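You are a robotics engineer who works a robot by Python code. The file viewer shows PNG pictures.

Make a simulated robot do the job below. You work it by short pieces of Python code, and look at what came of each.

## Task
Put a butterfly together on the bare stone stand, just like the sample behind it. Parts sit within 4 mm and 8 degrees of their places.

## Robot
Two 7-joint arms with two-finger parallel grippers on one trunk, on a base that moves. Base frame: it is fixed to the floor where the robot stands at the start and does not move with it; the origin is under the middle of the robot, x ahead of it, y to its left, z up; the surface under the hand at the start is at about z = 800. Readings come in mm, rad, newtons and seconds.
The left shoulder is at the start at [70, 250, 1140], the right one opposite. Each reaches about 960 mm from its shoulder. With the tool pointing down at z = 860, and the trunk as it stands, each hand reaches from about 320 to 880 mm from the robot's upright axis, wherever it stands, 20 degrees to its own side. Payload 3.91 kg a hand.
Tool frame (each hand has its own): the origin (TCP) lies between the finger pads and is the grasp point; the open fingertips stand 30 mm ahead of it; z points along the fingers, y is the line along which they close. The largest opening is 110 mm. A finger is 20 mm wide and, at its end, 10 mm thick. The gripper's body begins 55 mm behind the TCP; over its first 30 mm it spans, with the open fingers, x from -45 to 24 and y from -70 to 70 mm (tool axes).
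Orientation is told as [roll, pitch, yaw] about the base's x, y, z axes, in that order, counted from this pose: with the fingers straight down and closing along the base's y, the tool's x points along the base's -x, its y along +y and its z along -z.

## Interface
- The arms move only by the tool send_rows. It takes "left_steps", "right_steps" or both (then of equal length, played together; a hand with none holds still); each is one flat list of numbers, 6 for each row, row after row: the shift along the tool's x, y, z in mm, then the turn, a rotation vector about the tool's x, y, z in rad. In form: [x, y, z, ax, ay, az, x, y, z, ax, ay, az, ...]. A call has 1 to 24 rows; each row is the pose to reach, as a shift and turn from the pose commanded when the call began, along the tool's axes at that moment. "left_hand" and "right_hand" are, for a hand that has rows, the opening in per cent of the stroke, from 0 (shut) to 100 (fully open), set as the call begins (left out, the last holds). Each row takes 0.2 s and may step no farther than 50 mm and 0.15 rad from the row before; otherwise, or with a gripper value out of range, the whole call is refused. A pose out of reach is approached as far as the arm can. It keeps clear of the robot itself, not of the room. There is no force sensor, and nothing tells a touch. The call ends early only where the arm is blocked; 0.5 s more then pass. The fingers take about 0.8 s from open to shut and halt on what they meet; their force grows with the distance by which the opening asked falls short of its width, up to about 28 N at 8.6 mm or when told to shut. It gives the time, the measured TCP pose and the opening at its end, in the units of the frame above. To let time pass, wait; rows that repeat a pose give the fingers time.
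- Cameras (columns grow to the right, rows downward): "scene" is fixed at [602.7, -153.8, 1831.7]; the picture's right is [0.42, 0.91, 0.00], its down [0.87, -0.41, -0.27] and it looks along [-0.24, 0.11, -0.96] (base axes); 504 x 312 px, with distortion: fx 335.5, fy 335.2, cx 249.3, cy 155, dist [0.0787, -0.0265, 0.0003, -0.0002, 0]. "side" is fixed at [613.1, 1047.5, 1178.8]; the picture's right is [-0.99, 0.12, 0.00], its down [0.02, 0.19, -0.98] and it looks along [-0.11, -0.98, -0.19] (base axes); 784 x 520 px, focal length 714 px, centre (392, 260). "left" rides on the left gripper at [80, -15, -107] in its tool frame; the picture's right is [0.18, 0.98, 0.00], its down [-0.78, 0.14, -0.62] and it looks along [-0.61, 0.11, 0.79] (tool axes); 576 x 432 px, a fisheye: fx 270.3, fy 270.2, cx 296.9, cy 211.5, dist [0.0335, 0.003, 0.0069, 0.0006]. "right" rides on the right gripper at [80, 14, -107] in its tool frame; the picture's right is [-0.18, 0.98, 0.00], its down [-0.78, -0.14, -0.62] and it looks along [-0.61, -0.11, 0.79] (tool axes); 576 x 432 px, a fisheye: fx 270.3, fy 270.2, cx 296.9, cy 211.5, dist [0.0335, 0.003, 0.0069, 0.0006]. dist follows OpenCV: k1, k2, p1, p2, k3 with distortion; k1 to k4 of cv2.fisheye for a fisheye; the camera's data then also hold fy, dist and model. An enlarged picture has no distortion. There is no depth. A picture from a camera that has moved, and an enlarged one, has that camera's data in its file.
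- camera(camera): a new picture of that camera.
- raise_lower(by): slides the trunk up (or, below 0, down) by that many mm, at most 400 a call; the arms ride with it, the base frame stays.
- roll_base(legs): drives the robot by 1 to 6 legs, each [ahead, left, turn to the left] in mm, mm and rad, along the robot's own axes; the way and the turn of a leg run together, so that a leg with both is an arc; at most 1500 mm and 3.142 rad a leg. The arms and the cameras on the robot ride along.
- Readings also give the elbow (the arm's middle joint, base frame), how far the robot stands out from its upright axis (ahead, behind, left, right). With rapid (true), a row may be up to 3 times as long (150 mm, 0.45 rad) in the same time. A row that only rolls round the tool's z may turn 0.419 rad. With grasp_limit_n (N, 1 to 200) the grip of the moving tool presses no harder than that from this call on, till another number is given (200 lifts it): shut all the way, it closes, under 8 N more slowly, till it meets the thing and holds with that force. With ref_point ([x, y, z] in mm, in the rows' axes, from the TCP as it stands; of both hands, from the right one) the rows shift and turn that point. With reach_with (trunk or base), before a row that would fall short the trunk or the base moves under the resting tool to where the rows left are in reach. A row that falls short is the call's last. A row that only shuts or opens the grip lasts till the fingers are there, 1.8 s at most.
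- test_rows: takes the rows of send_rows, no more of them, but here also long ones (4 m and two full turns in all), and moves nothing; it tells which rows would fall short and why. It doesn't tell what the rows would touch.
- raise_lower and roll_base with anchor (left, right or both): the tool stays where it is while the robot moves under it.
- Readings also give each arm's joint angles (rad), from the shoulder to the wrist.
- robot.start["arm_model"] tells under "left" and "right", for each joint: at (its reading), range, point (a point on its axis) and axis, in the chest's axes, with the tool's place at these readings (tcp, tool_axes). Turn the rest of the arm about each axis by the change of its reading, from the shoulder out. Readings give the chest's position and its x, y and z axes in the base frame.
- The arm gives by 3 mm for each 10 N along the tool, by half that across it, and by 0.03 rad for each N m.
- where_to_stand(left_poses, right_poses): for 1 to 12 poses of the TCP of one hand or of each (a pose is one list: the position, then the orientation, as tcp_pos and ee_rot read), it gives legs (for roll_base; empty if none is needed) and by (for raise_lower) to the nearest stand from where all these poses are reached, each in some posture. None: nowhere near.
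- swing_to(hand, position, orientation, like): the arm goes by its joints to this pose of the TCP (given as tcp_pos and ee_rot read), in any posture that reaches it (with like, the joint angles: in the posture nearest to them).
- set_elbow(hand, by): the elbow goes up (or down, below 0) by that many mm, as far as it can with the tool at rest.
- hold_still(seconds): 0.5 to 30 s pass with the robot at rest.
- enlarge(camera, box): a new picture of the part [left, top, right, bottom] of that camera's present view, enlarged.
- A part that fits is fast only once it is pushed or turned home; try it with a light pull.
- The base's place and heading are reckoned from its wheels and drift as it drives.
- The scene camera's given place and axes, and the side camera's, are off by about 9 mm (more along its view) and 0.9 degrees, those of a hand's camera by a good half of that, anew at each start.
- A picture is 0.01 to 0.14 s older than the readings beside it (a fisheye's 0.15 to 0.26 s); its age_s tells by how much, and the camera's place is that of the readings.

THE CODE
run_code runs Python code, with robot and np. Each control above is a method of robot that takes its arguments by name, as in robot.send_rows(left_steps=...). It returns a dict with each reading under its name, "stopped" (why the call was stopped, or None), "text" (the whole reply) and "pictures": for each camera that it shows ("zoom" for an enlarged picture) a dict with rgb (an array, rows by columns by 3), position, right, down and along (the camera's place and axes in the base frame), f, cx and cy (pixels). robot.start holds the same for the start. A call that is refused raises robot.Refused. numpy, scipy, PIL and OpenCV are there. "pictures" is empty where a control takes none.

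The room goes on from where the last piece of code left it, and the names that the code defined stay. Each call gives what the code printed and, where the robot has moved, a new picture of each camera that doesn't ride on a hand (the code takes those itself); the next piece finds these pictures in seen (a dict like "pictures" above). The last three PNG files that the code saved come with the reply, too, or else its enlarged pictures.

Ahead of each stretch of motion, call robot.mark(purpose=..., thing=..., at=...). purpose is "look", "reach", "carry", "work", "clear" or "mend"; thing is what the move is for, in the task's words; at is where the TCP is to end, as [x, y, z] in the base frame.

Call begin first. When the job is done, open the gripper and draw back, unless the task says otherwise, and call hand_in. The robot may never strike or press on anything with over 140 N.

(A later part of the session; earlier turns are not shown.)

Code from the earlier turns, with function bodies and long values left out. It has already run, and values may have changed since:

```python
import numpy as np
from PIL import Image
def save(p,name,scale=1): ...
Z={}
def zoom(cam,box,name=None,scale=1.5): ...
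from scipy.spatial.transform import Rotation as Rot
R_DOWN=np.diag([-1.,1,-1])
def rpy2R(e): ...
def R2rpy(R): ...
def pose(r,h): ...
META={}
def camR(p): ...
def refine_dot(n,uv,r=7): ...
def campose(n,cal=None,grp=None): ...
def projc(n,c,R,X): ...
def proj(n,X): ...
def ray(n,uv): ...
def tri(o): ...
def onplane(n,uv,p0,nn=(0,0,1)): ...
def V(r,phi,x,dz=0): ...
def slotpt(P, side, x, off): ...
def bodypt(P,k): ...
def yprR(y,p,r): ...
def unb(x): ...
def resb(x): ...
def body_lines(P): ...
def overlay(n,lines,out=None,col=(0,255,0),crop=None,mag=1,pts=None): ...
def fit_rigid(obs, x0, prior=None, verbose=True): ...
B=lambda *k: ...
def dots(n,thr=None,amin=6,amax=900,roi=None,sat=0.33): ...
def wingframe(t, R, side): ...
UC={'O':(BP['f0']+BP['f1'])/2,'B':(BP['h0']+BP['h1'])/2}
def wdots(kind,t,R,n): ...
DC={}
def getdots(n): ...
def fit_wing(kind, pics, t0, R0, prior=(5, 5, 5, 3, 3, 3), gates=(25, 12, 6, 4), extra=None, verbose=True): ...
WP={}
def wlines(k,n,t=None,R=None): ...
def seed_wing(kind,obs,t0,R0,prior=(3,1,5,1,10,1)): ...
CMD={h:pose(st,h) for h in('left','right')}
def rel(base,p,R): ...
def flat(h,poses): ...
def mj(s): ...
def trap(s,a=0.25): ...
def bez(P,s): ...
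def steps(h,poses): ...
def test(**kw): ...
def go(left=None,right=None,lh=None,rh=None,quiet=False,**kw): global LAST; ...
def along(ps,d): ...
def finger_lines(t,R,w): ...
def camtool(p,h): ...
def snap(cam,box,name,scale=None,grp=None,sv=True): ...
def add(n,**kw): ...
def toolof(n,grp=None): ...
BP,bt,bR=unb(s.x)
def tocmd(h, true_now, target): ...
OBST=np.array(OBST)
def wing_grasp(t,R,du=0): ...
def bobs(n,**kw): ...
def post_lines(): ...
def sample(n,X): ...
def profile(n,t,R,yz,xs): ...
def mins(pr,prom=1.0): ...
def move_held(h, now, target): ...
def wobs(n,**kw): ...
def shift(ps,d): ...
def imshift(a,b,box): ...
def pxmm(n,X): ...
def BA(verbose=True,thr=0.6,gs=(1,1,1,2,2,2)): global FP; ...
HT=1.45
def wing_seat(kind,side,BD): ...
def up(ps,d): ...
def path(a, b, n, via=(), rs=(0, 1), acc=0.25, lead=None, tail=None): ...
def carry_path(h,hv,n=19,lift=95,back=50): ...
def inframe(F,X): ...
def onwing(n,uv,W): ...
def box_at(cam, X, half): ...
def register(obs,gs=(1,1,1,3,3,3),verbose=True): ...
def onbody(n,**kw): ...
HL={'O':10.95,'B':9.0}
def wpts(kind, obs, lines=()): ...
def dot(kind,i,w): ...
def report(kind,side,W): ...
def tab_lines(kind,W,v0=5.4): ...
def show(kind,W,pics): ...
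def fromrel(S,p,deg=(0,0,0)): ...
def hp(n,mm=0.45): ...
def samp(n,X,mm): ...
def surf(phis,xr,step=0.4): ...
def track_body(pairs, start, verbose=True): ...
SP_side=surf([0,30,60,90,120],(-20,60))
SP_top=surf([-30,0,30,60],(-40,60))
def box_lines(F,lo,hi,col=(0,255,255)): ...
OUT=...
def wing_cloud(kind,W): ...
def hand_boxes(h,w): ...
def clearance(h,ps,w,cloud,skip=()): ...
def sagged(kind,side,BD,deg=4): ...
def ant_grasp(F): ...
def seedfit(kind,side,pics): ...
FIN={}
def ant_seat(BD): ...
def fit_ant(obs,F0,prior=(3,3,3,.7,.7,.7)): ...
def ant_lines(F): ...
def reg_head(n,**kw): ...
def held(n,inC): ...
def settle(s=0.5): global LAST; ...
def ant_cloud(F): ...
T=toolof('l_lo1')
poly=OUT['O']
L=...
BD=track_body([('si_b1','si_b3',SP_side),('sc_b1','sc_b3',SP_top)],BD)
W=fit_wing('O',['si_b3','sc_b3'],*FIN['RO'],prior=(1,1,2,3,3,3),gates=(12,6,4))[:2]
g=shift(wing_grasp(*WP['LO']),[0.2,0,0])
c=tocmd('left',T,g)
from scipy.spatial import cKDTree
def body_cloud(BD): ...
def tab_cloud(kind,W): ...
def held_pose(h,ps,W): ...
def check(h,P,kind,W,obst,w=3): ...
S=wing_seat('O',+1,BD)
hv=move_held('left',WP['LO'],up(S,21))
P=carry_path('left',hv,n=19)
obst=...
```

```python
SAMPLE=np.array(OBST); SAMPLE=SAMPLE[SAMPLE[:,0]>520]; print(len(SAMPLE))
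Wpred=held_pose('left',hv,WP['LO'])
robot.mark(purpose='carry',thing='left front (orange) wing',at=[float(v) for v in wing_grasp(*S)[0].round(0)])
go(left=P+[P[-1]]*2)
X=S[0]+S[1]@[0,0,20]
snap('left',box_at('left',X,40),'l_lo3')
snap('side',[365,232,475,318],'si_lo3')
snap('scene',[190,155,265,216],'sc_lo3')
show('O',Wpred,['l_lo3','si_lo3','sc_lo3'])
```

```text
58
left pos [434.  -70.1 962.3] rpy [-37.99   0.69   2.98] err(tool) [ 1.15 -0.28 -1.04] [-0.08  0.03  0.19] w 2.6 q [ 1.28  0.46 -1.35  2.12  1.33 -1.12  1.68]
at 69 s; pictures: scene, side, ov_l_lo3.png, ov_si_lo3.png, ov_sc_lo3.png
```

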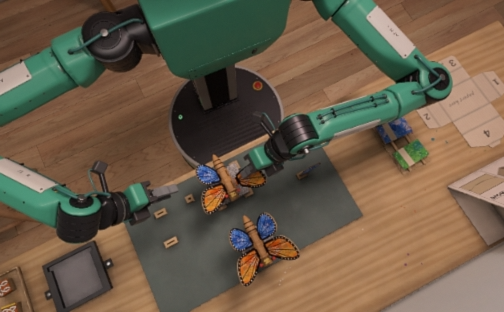

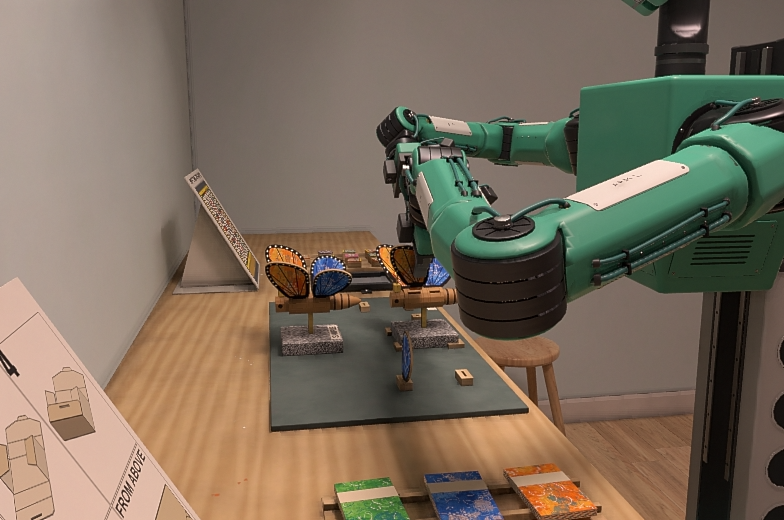

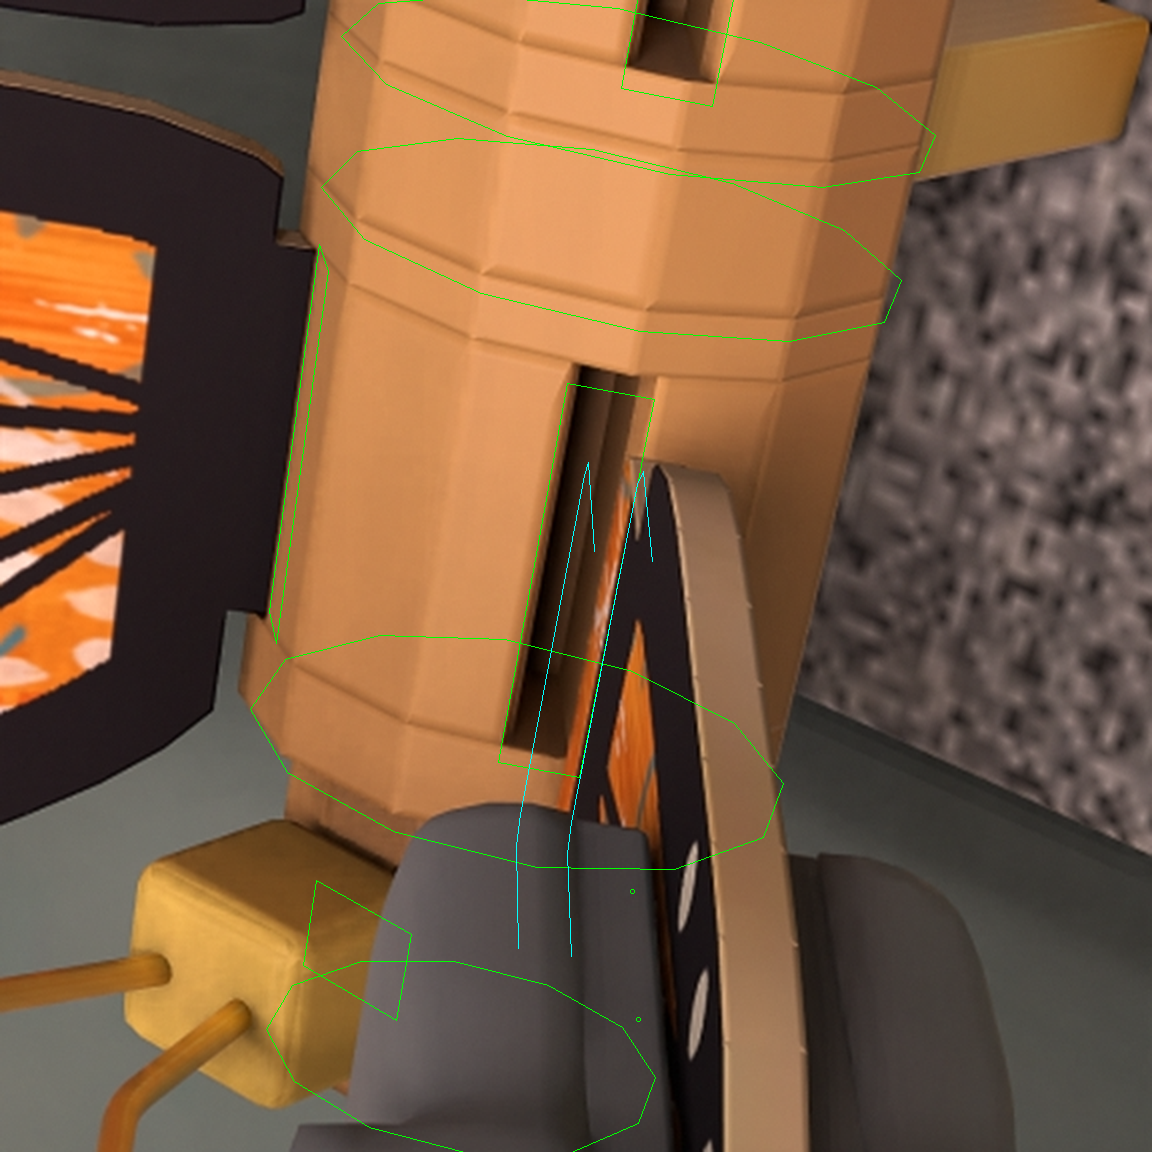

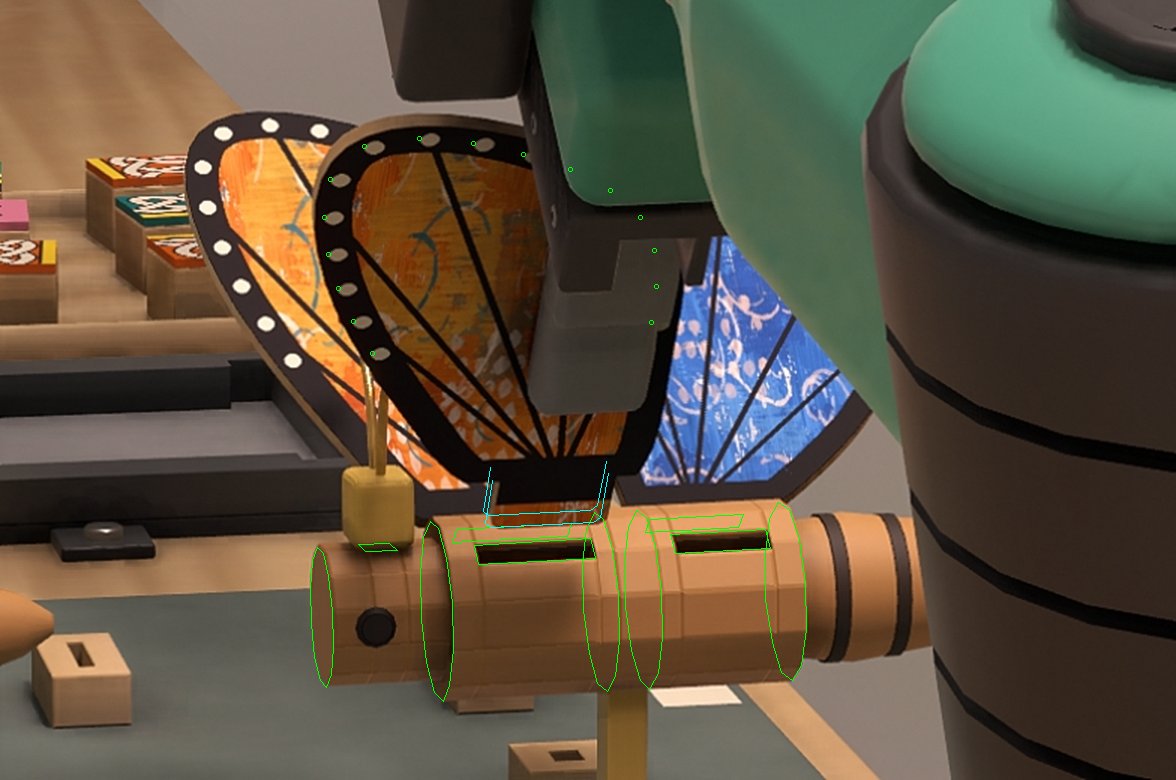

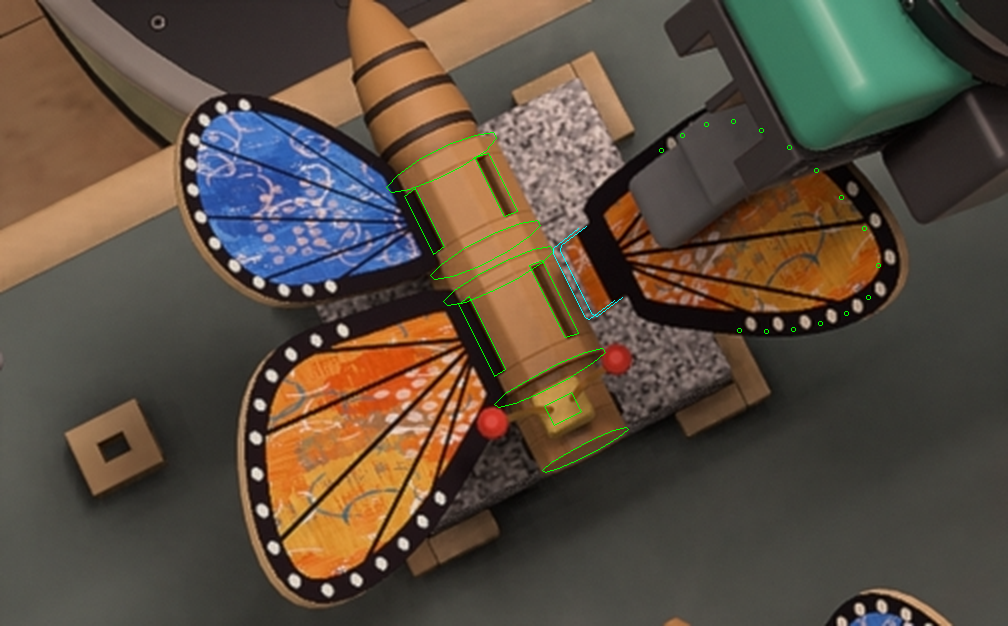

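View /workdir/runs/start0/l_lo3.png

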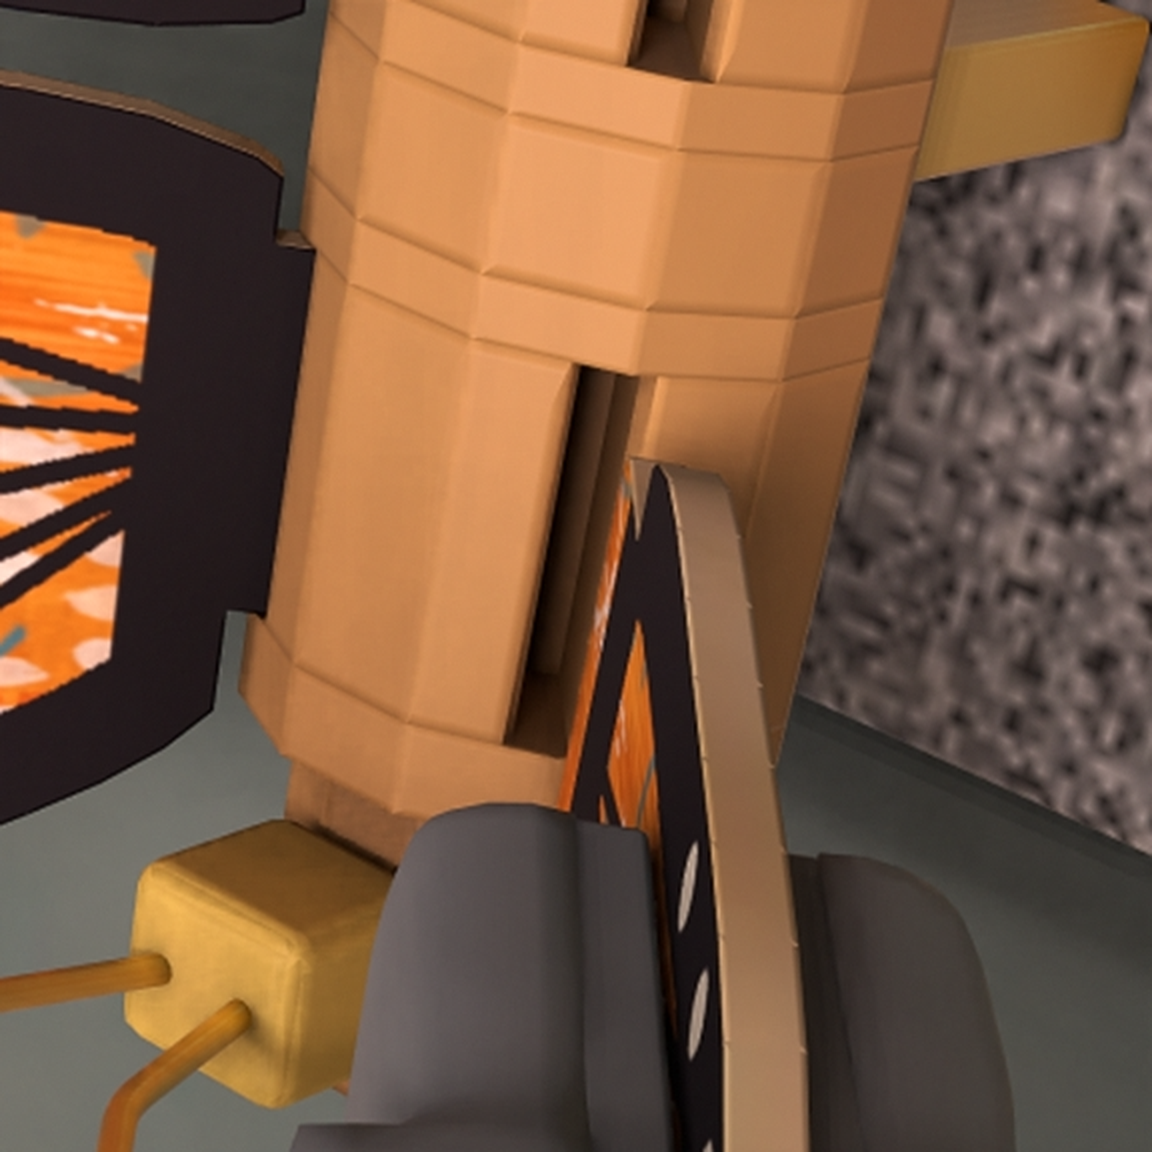

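```python
for k in['LF1','LF2','LF3','LF4','LH1','LH2','LH3','LH4']:
    print(k,B(k),proj('l_lo3',BD[0]+BD[1]@B(k)))
for k in [('T','f0',15),('T','f1',15),('T','f0',75),('T','f0',-15),('T','f1',-15),('T','h1',15),('T','h1',75)]:
    print(k,proj('l_lo3',BD[0]+BD[1]@B(*k)))
print(getdots('l_lo3'),getdots('si_lo3'))
def crop(n,box,mag,out=None):
    s=META[n]['s']*mag; im=Image.fromarray(Z[n]['rgb']); im=im.resize((int(im.width*s),int(im.height*s)),Image.LANCZOS)
    im=im.crop([int(c*mag) for c in box]); a=np.array(im).astype(float); a=255*(a/255)**0.7
    Image.fromarray(a.astype(np.uint8)).save(out or 'crop_'+n+'.png')
crop('l_lo3',(480,330,800,830),2)
crop('si_lo3',(440,430,680,590),4)
```

```text
LF1 [30.15 12.95 10.76] [[580.25 777.65]]
LF2 [30.15  9.21 13.84] [[498.99 763.16]]
LF3 [ 7.75  9.21 13.84] [[568.07 383.53]]
LF4 [ 7.75 12.95 10.76] [[654.83 399.66]]
LH1 [-7.7  12.95 10.76] [[712.59 106.94]]
LH2 [-7.7   9.21 13.84] [[621.58  89.49]]
LH3 [-26.05   9.21  13.84] [[ 692.55 -300.54]]
LH4 [-26.05  12.95  10.76] [[ 789.19 -281.25]]
('T', 'f0', 15) [[471.39 360.16]]
('T', 'f1', 15) [[408.69 740.64]]
('T', 'f0', 75) [[775.65 407.12]]
('T', 'f0', -15) [[355.56 305.77]]
('T', 'f1', -15) [[301.4  682.45]]
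('T', 'h1', 15) [[519.95  65.51]]
('T', 'h1', 75) [[838.62 118.66]]
[[ 295.61    5.47]
 [ 161.45   23.59]
 [  40.51    4.94]
 [ 285.14   10.29]
 [  82.75   10.33]
 [ 131.41   16.  ]
 [ 223.67   17.  ]
 [ 248.67   17.  ]
 [ 212.     18.  ]
 [ 308.79   99.56]
 [  65.7   106.51]
 [ 127.64  119.81]
 [ 138.52  122.14]
 [ 171.39  133.91]
 [ 240.87  160.26]
 [ 261.37  170.11]
 [ 982.47  178.34]
 [ 274.99  181.59]
 [ 930.03  187.77]
 [ 917.38  196.45]
 [ 273.35  206.01]
 [ 931.53  201.64]
 [ 108.09  224.53]
 [ 271.75  232.58]
 [ 144.37  234.29]
 [ 928.8   364.95]
 [  10.83  356.42]
 [  50.26  361.12]
 [ 877.76  367.6 ]
 [  71.22  368.16]
 [ 877.94  430.47]
 [ 863.58  441.25]
 [ 119.52  454.21]
 [   6.    479.  ]
 [1086.03  498.53]
 [1059.07  505.08]
 [1111.83  498.5 ]
 [1113.73  509.65]
 [  85.32  505.45]
 [ 108.29  551.58]
 [  16.86  564.75]
 [ 949.56  605.92]
 [ 825.46  586.63]
 [ 889.97  614.23]
 [ 869.69  631.02]
 [ 649.72  636.57]
 [ 622.21  651.25]
 [ 812.88  658.98]
 [ 618.22  674.17]
 [ 815.98  670.89]
 [1109.86  674.01]
 [1019.31  679.98]
 [ 655.62  688.76]
 [ 845.87  708.4 ]
 [ 597.9   703.96]
 [  48.17  699.41]
 [ 608.21  723.47]
 [ 969.59  766.84]
 [1130.14  738.48]
 [ 603.14  750.38]
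 [ 587.1   757.71]
 [1053.91  795.08]
 [ 583.11  776.48]
 [ 592.33  800.67]
 [ 604.15  822.4 ]
 [ 547.36  816.74]
 [ 573.47  816.4 ]
 [1106.13  829.99]
 [ 654.27  985.69]
 [ 687.96  886.77]
 [ 698.28 1014.31]
 [ 708.64 1147.89]] [[ 588.38  146.26]
 [1152.7    42.84]
 [ 462.63  106.72]
 [1135.07   76.52]
 [1145.     78.44]
 [ 534.09  123.9 ]
 [ 270.22  125.56]
 [1020.53  200.48]
 [ 319.61  131.17]
 [ 223.45  133.63]
 [ 534.74  168.82]
 [ 430.25  139.96]
 [ 484.48  144.97]
 [ 374.67  147.8 ]
 [ 215.91  151.8 ]
 [ 908.16  156.59]
 [ 202.97  167.42]
 [ 922.62  194.63]
 [ 340.93  180.53]
 [ 192.76  189.27]
 [ 207.88  207.65]
 [ 590.91  350.32]
 [ 554.09  216.99]
 [ 334.31  218.25]
 [ 222.62  227.23]
 [ 963.95  222.63]
 [ 204.64  230.24]
 [ 222.38  247.63]
 [ 338.14  254.89]
 [ 241.14  264.66]
 [ 684.81  271.8 ]
 [1168.32  272.02]
 [ 241.72  286.34]
 [ 347.6   289.59]
 [ 687.78  289.15]
 [ 266.04  323.77]
 [ 362.81  322.46]
 [ 515.43  338.3 ]
 [ 267.08  344.95]
 [ 380.61  354.13]
 [ 292.99  360.69]
 [ 275.31  356.12]
 [ 501.04  365.83]
 [ 314.12  369.14]
 [ 907.93  371.49]
 [ 292.19  377.71]
 [ 961.05  390.82]
 [ 305.15  394.36]
 [ 176.81  419.86]
 [ 314.3   402.8 ]
 [ 995.14  407.82]
 [ 475.91  407.39]
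 [ 666.25  423.09]
 [ 513.    436.09]
 [ 415.64  435.84]
 [ 674.02  453.96]
 [ 343.61  460.42]
 [ 362.58  459.32]
 [ 719.71  472.55]
 [ 223.    469.5 ]
 [ 232.22  469.31]
 [ 690.86  470.61]
 [ 165.29  471.85]
 [  49.17  476.  ]
 [ 115.75  474.  ]
 [ 624.8   478.54]
 [ 691.89  481.27]
 [ 462.38  485.07]
 [ 477.16  485.71]
 [ 784.25  492.19]
 [ 418.74  513.15]
 [ 924.78  528.93]
 [  85.88  529.67]
 [ 123.01  528.81]
 [ 105.59  530.71]
 [  55.19  535.98]
 [ 972.26  551.85]
 [ 378.07  611.96]
 [ 946.28  660.48]
 [  20.58  665.66]
 [ 950.8   695.07]
 [  28.1   688.68]]
at 69 s; pictures: crop_l_lo3.png, crop_si_lo3.png
```

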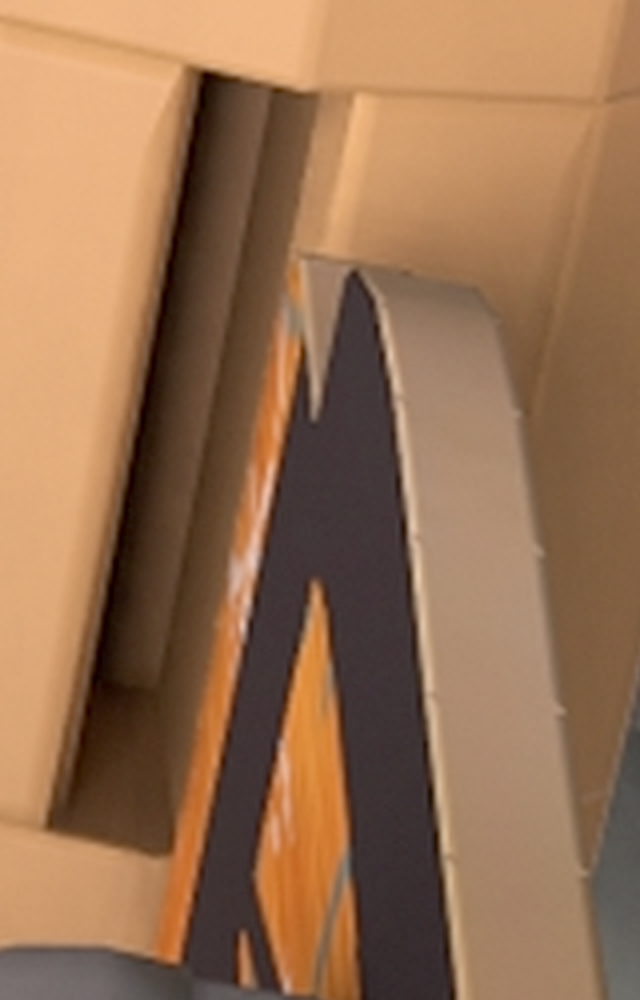

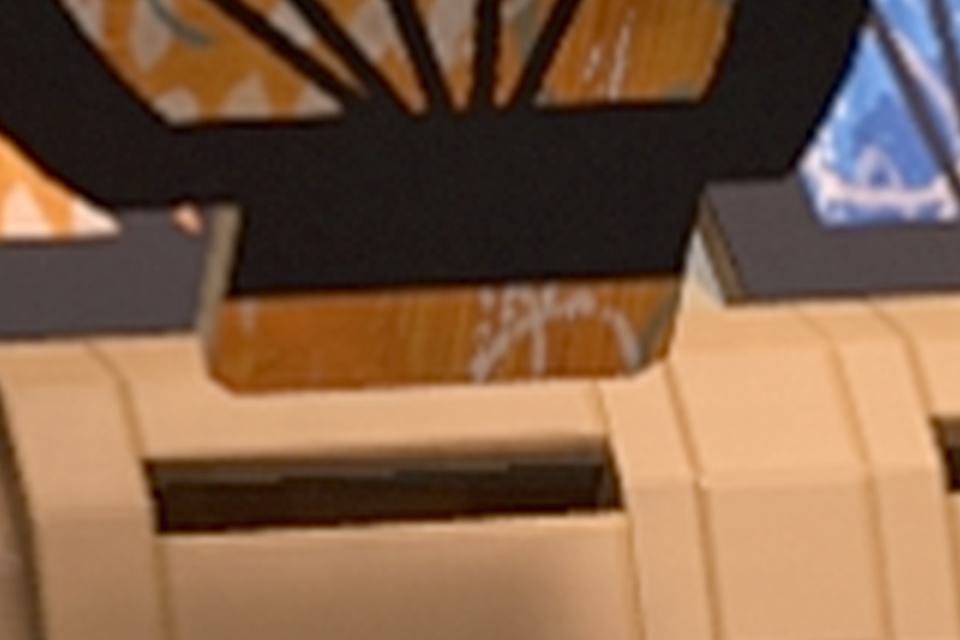

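```python
register(onbody('l_lo3',LF3=(571.5,363),LF4=(657,377),LF2=(504,745),LH2=(626,66),LH1=(718,82),T_f0_15=(475,340),T_f1_15=(410,722),T_f0_75=(782,381),T_f0_m15=(350,284),T_f1_m15=(293,665)))
hl=HL['O']
ex=wpts('O',[('l_lo3',(-hl,-HT,6.8),(630,458)),('l_lo3',(-hl,-HT,19.5),(637,541)),
  ('si_lo3',(hl,HT,19.5),(500.5,481.3)),('si_lo3',(hl-1.2,HT,5.4),(498.8,528.3)),('si_lo3',(-hl+1.2,HT,5.4),(599.3,524)),('si_lo3',(-hl,HT,19.5),(616.3,475)),('si_lo3',(-hl,HT,6.8),(607,518.3))],
  [('l_lo3',(-hl,-HT,5.4),(hl,-HT,5.4),(560,805)),('l_lo3',(-hl,-HT,5.4),(hl,-HT,5.4),(602.5,575))])
DC['l_lo3']=np.array([[687.96,886.77],[698.28,1014.31]])
W0=fromrel(Wpred,[-1.3,2.2,0])
W=fit_wing('O',['si_lo3','sc_lo3'],*W0,gates=(14,8,5),extra=ex)[:2]; report('O',1,W)
W=fit_wing('O',['si_lo3','sc_lo3','l_lo3'],*W,gates=(25,8,6),extra=ex)[:2]; report('O',1,W); print(ex(*W))
show('O',W,['l_lo3','si_lo3','sc_lo3'])
```

```text
reg [ 1.35 -0.37 -0.53  1.77 -0.57  0.52] [(-1.0, -1.0), (1.0, 1.0), (-3.0, 0.0), (-1.0, -2.0), (-1.0, 0.0), (-2.0, -2.0), (0.0, 1.0), (-2.0, 5.0), (7.0, -0.0), (9.0, -1.0)]
O t [ 435.89 -119.55  898.97] ypr [  3.8    0.73 -38.11] dx [ 0.85 -0.38  2.23 -0.18 -0.31  0.37]
    si_lo3 9 mean [-0.62  0.17] rms 0.72
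    sc_lo3 9 mean [-0.44 -1.23] rms 1.34
origin [-0.45  1.82 23.23] deg [-0.18 -0.31  0.37] tip corners [array([-11.43,   1.77,  28.58]), array([10.47,  1.91, 28.69])]
O t [ 435.88 -119.46  899.  ] ypr [  4.05   1.   -37.9 ] dx [-0.    0.05  0.08  0.21  0.06  0.37]
    si_lo3 9 mean [-1.08 -0.06] rms 1.31
    sc_lo3 9 mean [-0.22 -0.91] rms 0.99
    l_lo3 2 mean [ 0.23 -1.09] rms 1.63
origin [-0.45  1.87 23.32] deg [ 0.03 -0.24  0.74] tip corners [array([-11.43,   1.72,  28.67]), array([10.47,  2.01, 28.76])]
[-0.85 -2.85  0.07  0.7  -0.85 -0.57 -1.53 -0.01 -0.   -1.83 -0.93 -1.18 -0.44 -1.29  1.25  0.72]
at 69 s; pictures: ov_l_lo3.png, ov_si_lo3.png, ov_sc_lo3.png
```

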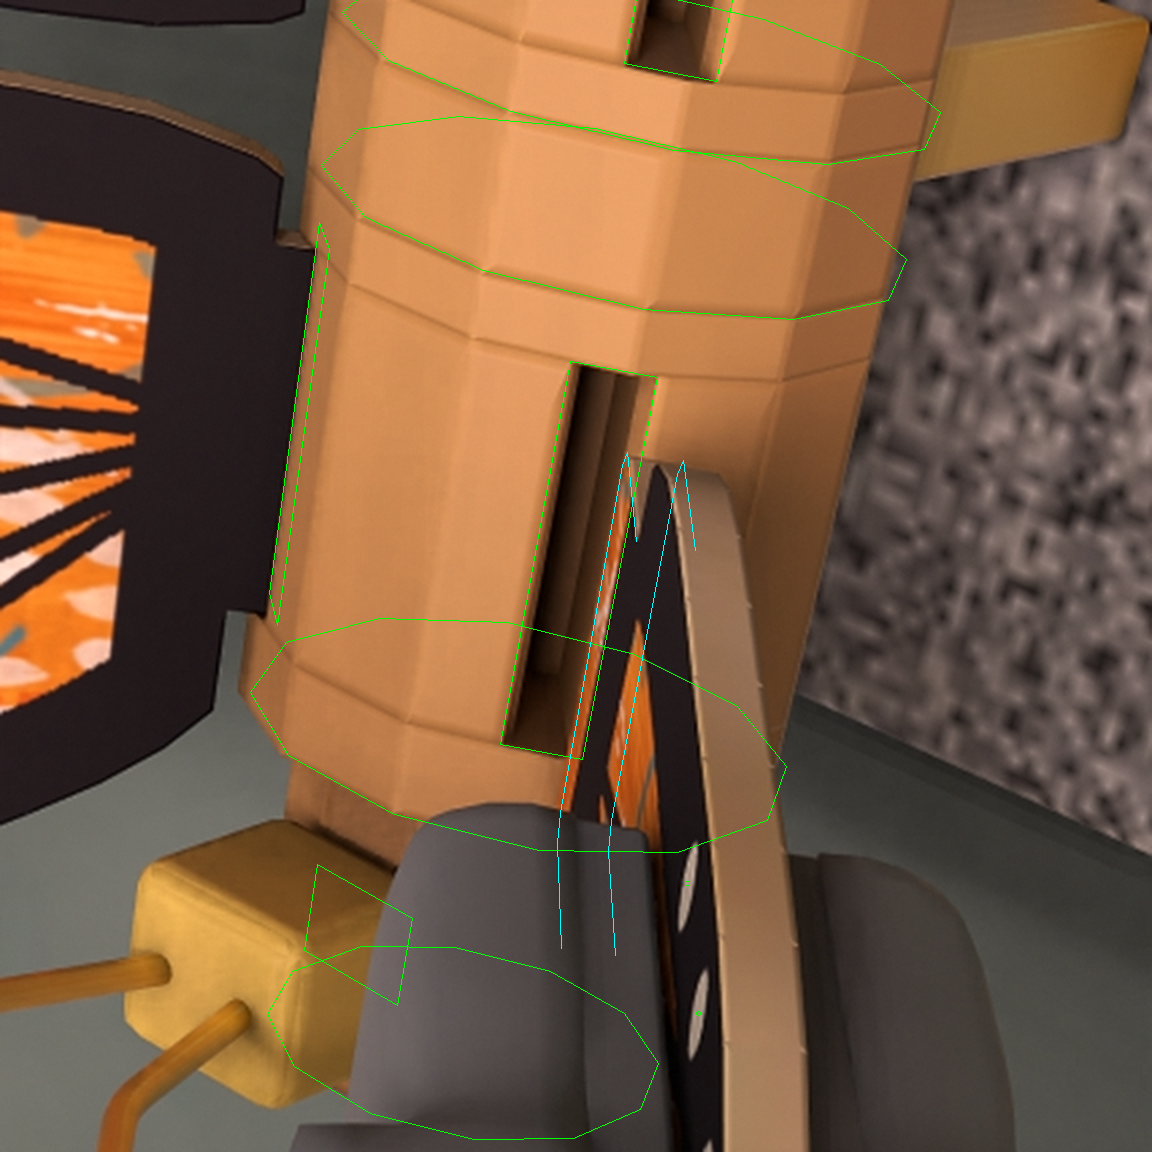

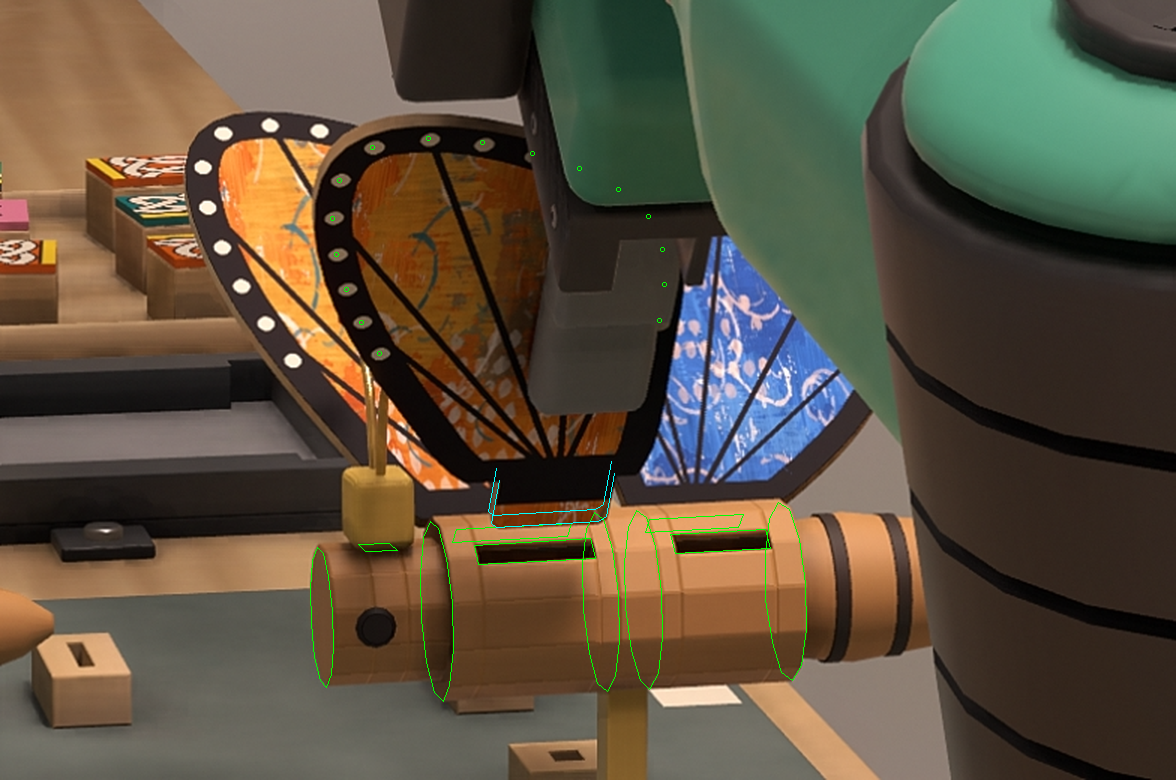

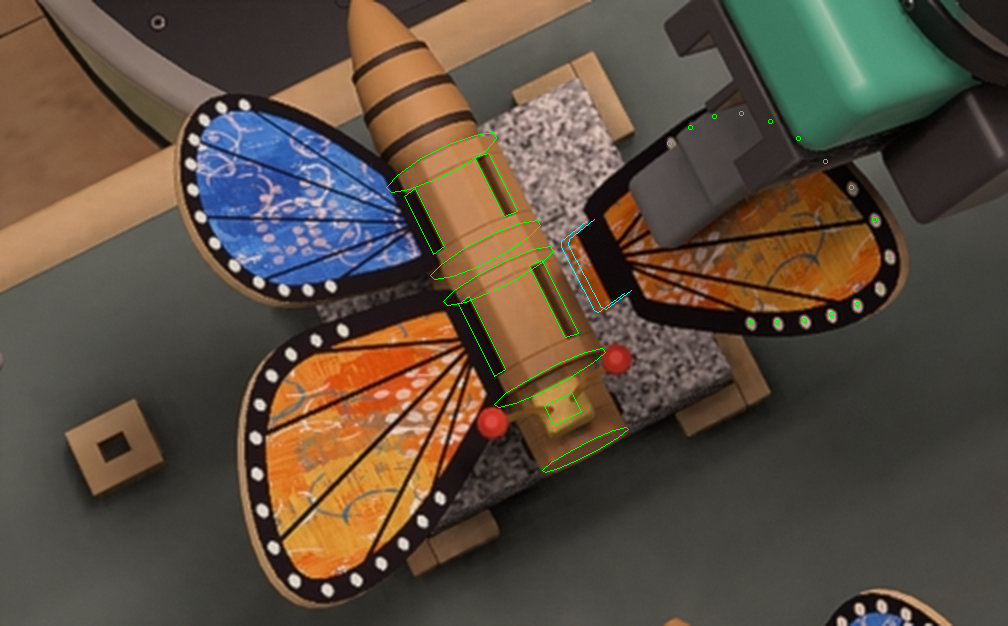

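```python
now=fromrel(S,[-0.52,1.87,23.3],(0,-0.25,0.6))
c=move_held('left',now,up(S,12.6))
Wpred=up(S,12.6)
go(left=path(CMD['left'],c,3)+[c,c])
X=S[0]+S[1]@[0,0,20]
snap('left',box_at('left',X,40),'l_lo4')
snap('side',[365,232,475,318],'si_lo4')
snap('scene',[190,155,265,216],'sc_lo4')
crop('l_lo4',(440,300,800,830),2)
crop('si_lo4',(440,450,680,610),4)
show('O',Wpred,['l_lo4'])
```

```text
left pos [434.5 -78.7 955.3] rpy [-38.04   0.29   2.46] err(tool) [ 1.92 -0.91 -0.92] [-0.03 -0.22  0.25] w 2.6 q [ 1.27  0.45 -1.36  2.11  1.32 -1.11  1.67]
at 70 s; pictures: scene, side, crop_l_lo4.png, crop_si_lo4.png, ov_l_lo4.png
```

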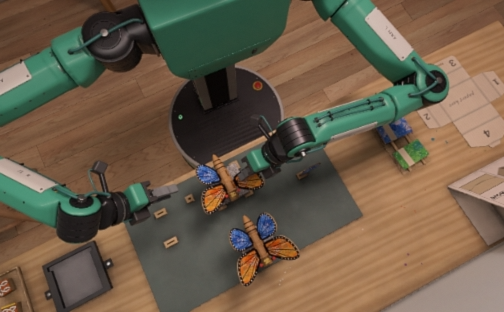

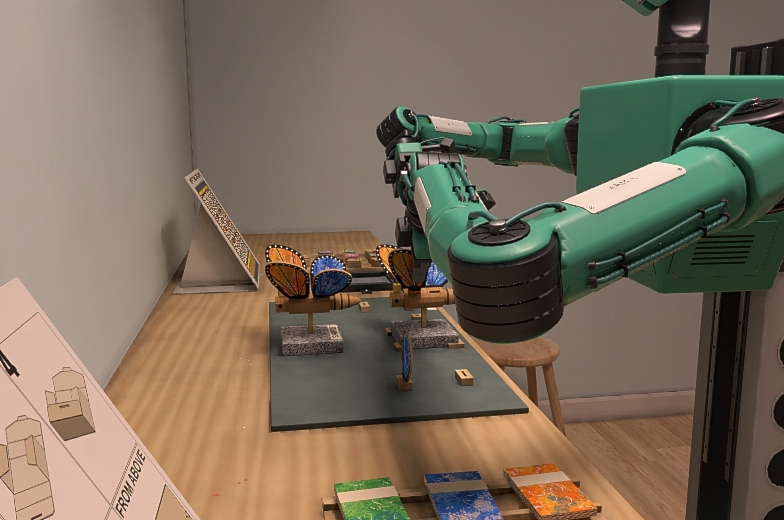

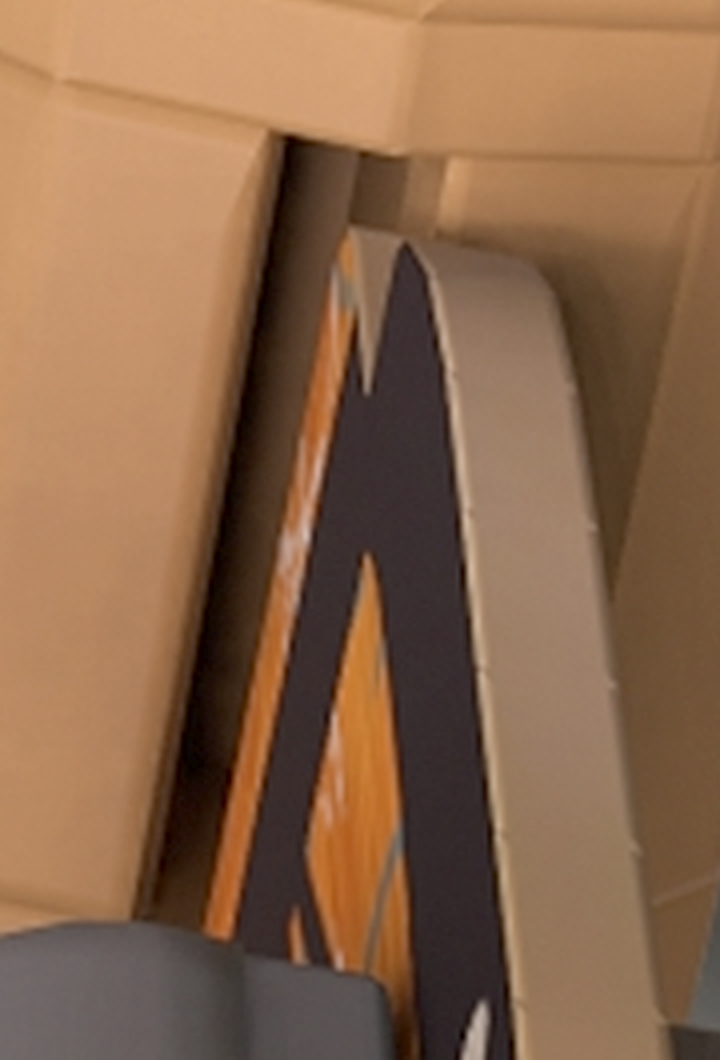

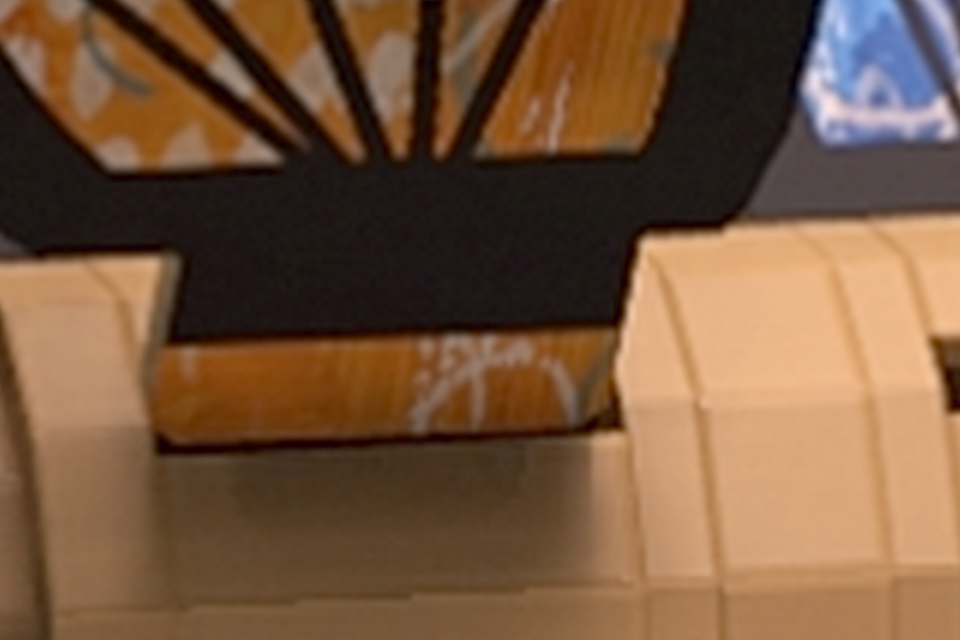

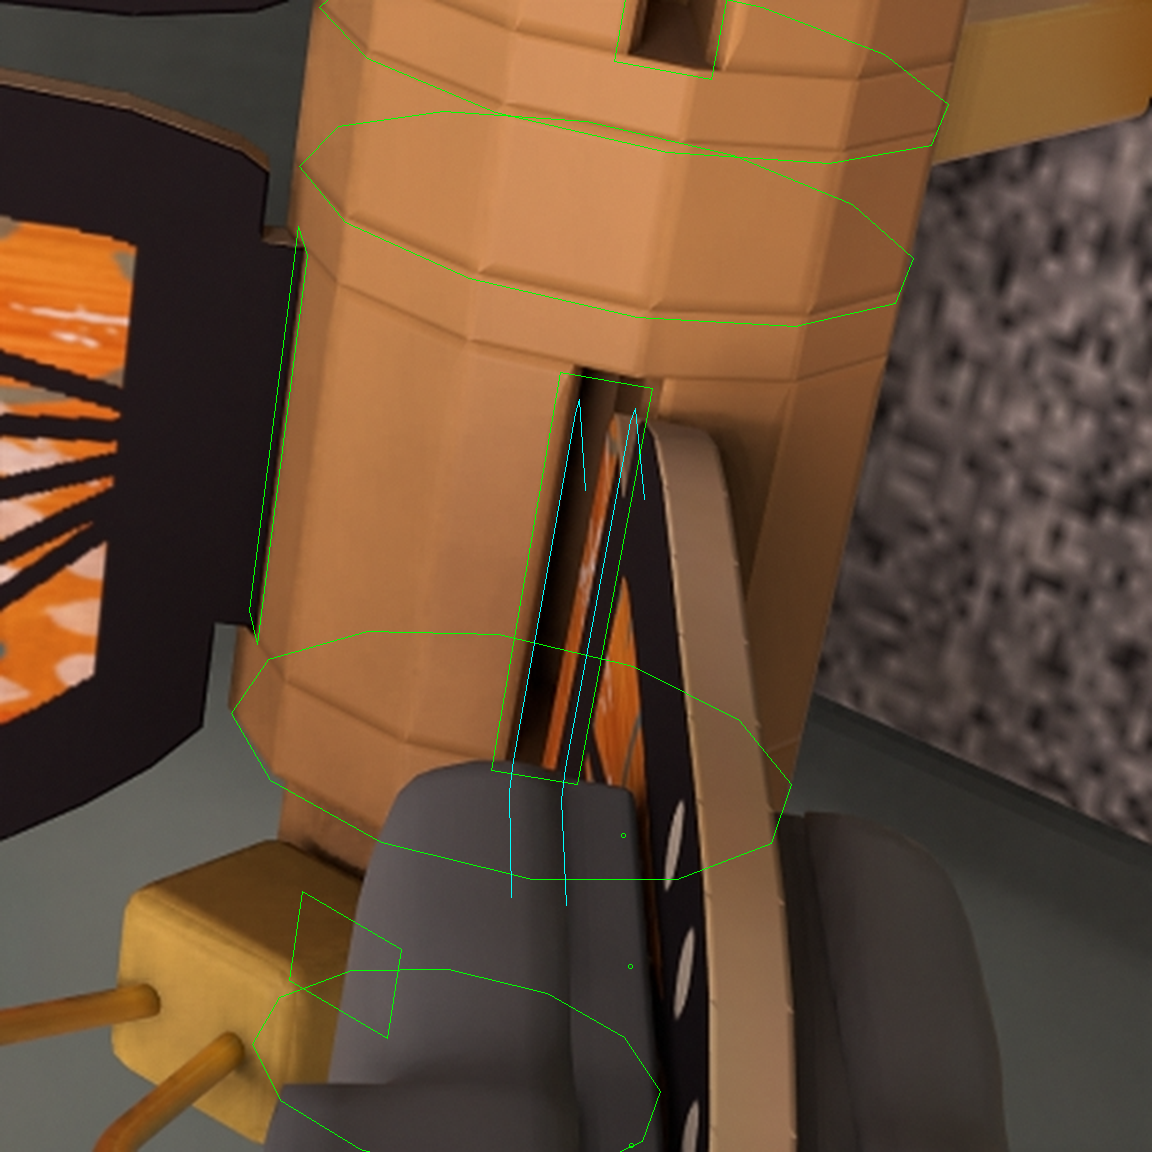

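```python
register(onbody('l_lo4',LF3=(575,365),LF4=(663.5,379),LH2=(627,52),LH1=(724,68),T_f0_15=(467.5,340),T_f1_15=(404,738),T_f0_75=(795,381),T_f0_m15=(338,284),T_f1_m15=(281,680)))
ex=wpts('O',[('l_lo4',(-hl,-HT,6.8),(614,414)),('l_lo4',(-hl,-HT,19.5),(623.5,498)),
  ('si_lo4',(hl,HT,19.5),(486,513.8)),('si_lo4',(hl-1.2,HT,5.4),(482.5,560.8)),('si_lo4',(-hl+1.2,HT,5.4),(585.5,556.5)),('si_lo4',(-hl,HT,19.5),(600.3,508))],
  [('l_lo4',(-hl,-HT,5.4),(hl,-HT,5.4),(541.5,762.5)),('l_lo4',(-hl,-HT,5.4),(hl,-HT,5.4),(580,570))])
D=getdots('l_lo4'); D=D[(D[:,0]>660)&(D[:,0]<700)&(D[:,1]>830)&(D[:,1]<1100)]; print(D); DC['l_lo4']=D
W=fit_wing('O',['si_lo4','sc_lo4'],*fromrel(Wpred,[0,1,0]),gates=(14,8,5),extra=ex)[:2]; report('O',1,W)
W=fit_wing('O',['si_lo4','sc_lo4','l_lo4'],*W,gates=(25,8,6),extra=ex)[:2]; report('O',1,W); print(ex(*W))
show('O',W,['l_lo4','si_lo4','sc_lo4'])
```

```text
reg [ 0.81 -0.78 -0.37  1.43  0.18  1.25] [(-4.0, -2.0), (-0.0, 1.0), (-1.0, -2.0), (-1.0, 0.0), (0.0, -1.0), (0.0, 3.0), (-3.0, 5.0), (6.0, -2.0), (9.0, -1.0)]
[[674.11 845.09]
 [684.34 973.67]]
O t [ 437.51 -126.41  891.01] ypr [  2.94   0.12 -38.15] dx [ 0.87  0.23  0.11 -0.21 -0.25 -0.69]
    si_lo4 9 mean [-0.76  0.11] rms 0.84
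    sc_lo4 9 mean [-0.31 -1.93] rms 1.97
origin [ 0.87  1.23 12.71] deg [-0.21 -0.25 -0.69] tip corners [array([-10.1 ,   1.38,  18.06]), array([11.8 ,  1.12, 18.15])]
O t [ 437.51 -126.48  890.88] ypr [  3.14   0.2  -38.  ] dx [-0.    0.02 -0.14  0.15 -0.06  0.22]
    si_lo4 9 mean [-0.26  0.21] rms 0.61
    sc_lo4 9 mean [-0.87 -2.05] rms 2.24
    l_lo4 2 mean [0.07 1.2 ] rms 1.65
origin [ 0.87  1.25 12.56] deg [-0.07 -0.31 -0.47] tip corners [array([-10.11,   1.35,  17.9 ]), array([11.79,  1.17, 18.02])]
[-0.56 -2.17 -0.95  1.19 -0.54  0.45  0.49  0.45 -0.56  0.22  0.44  1.17  0.45 -0.3 ]
at 70 s; pictures: ov_l_lo4.png, ov_si_lo4.png, ov_sc_lo4.png
```

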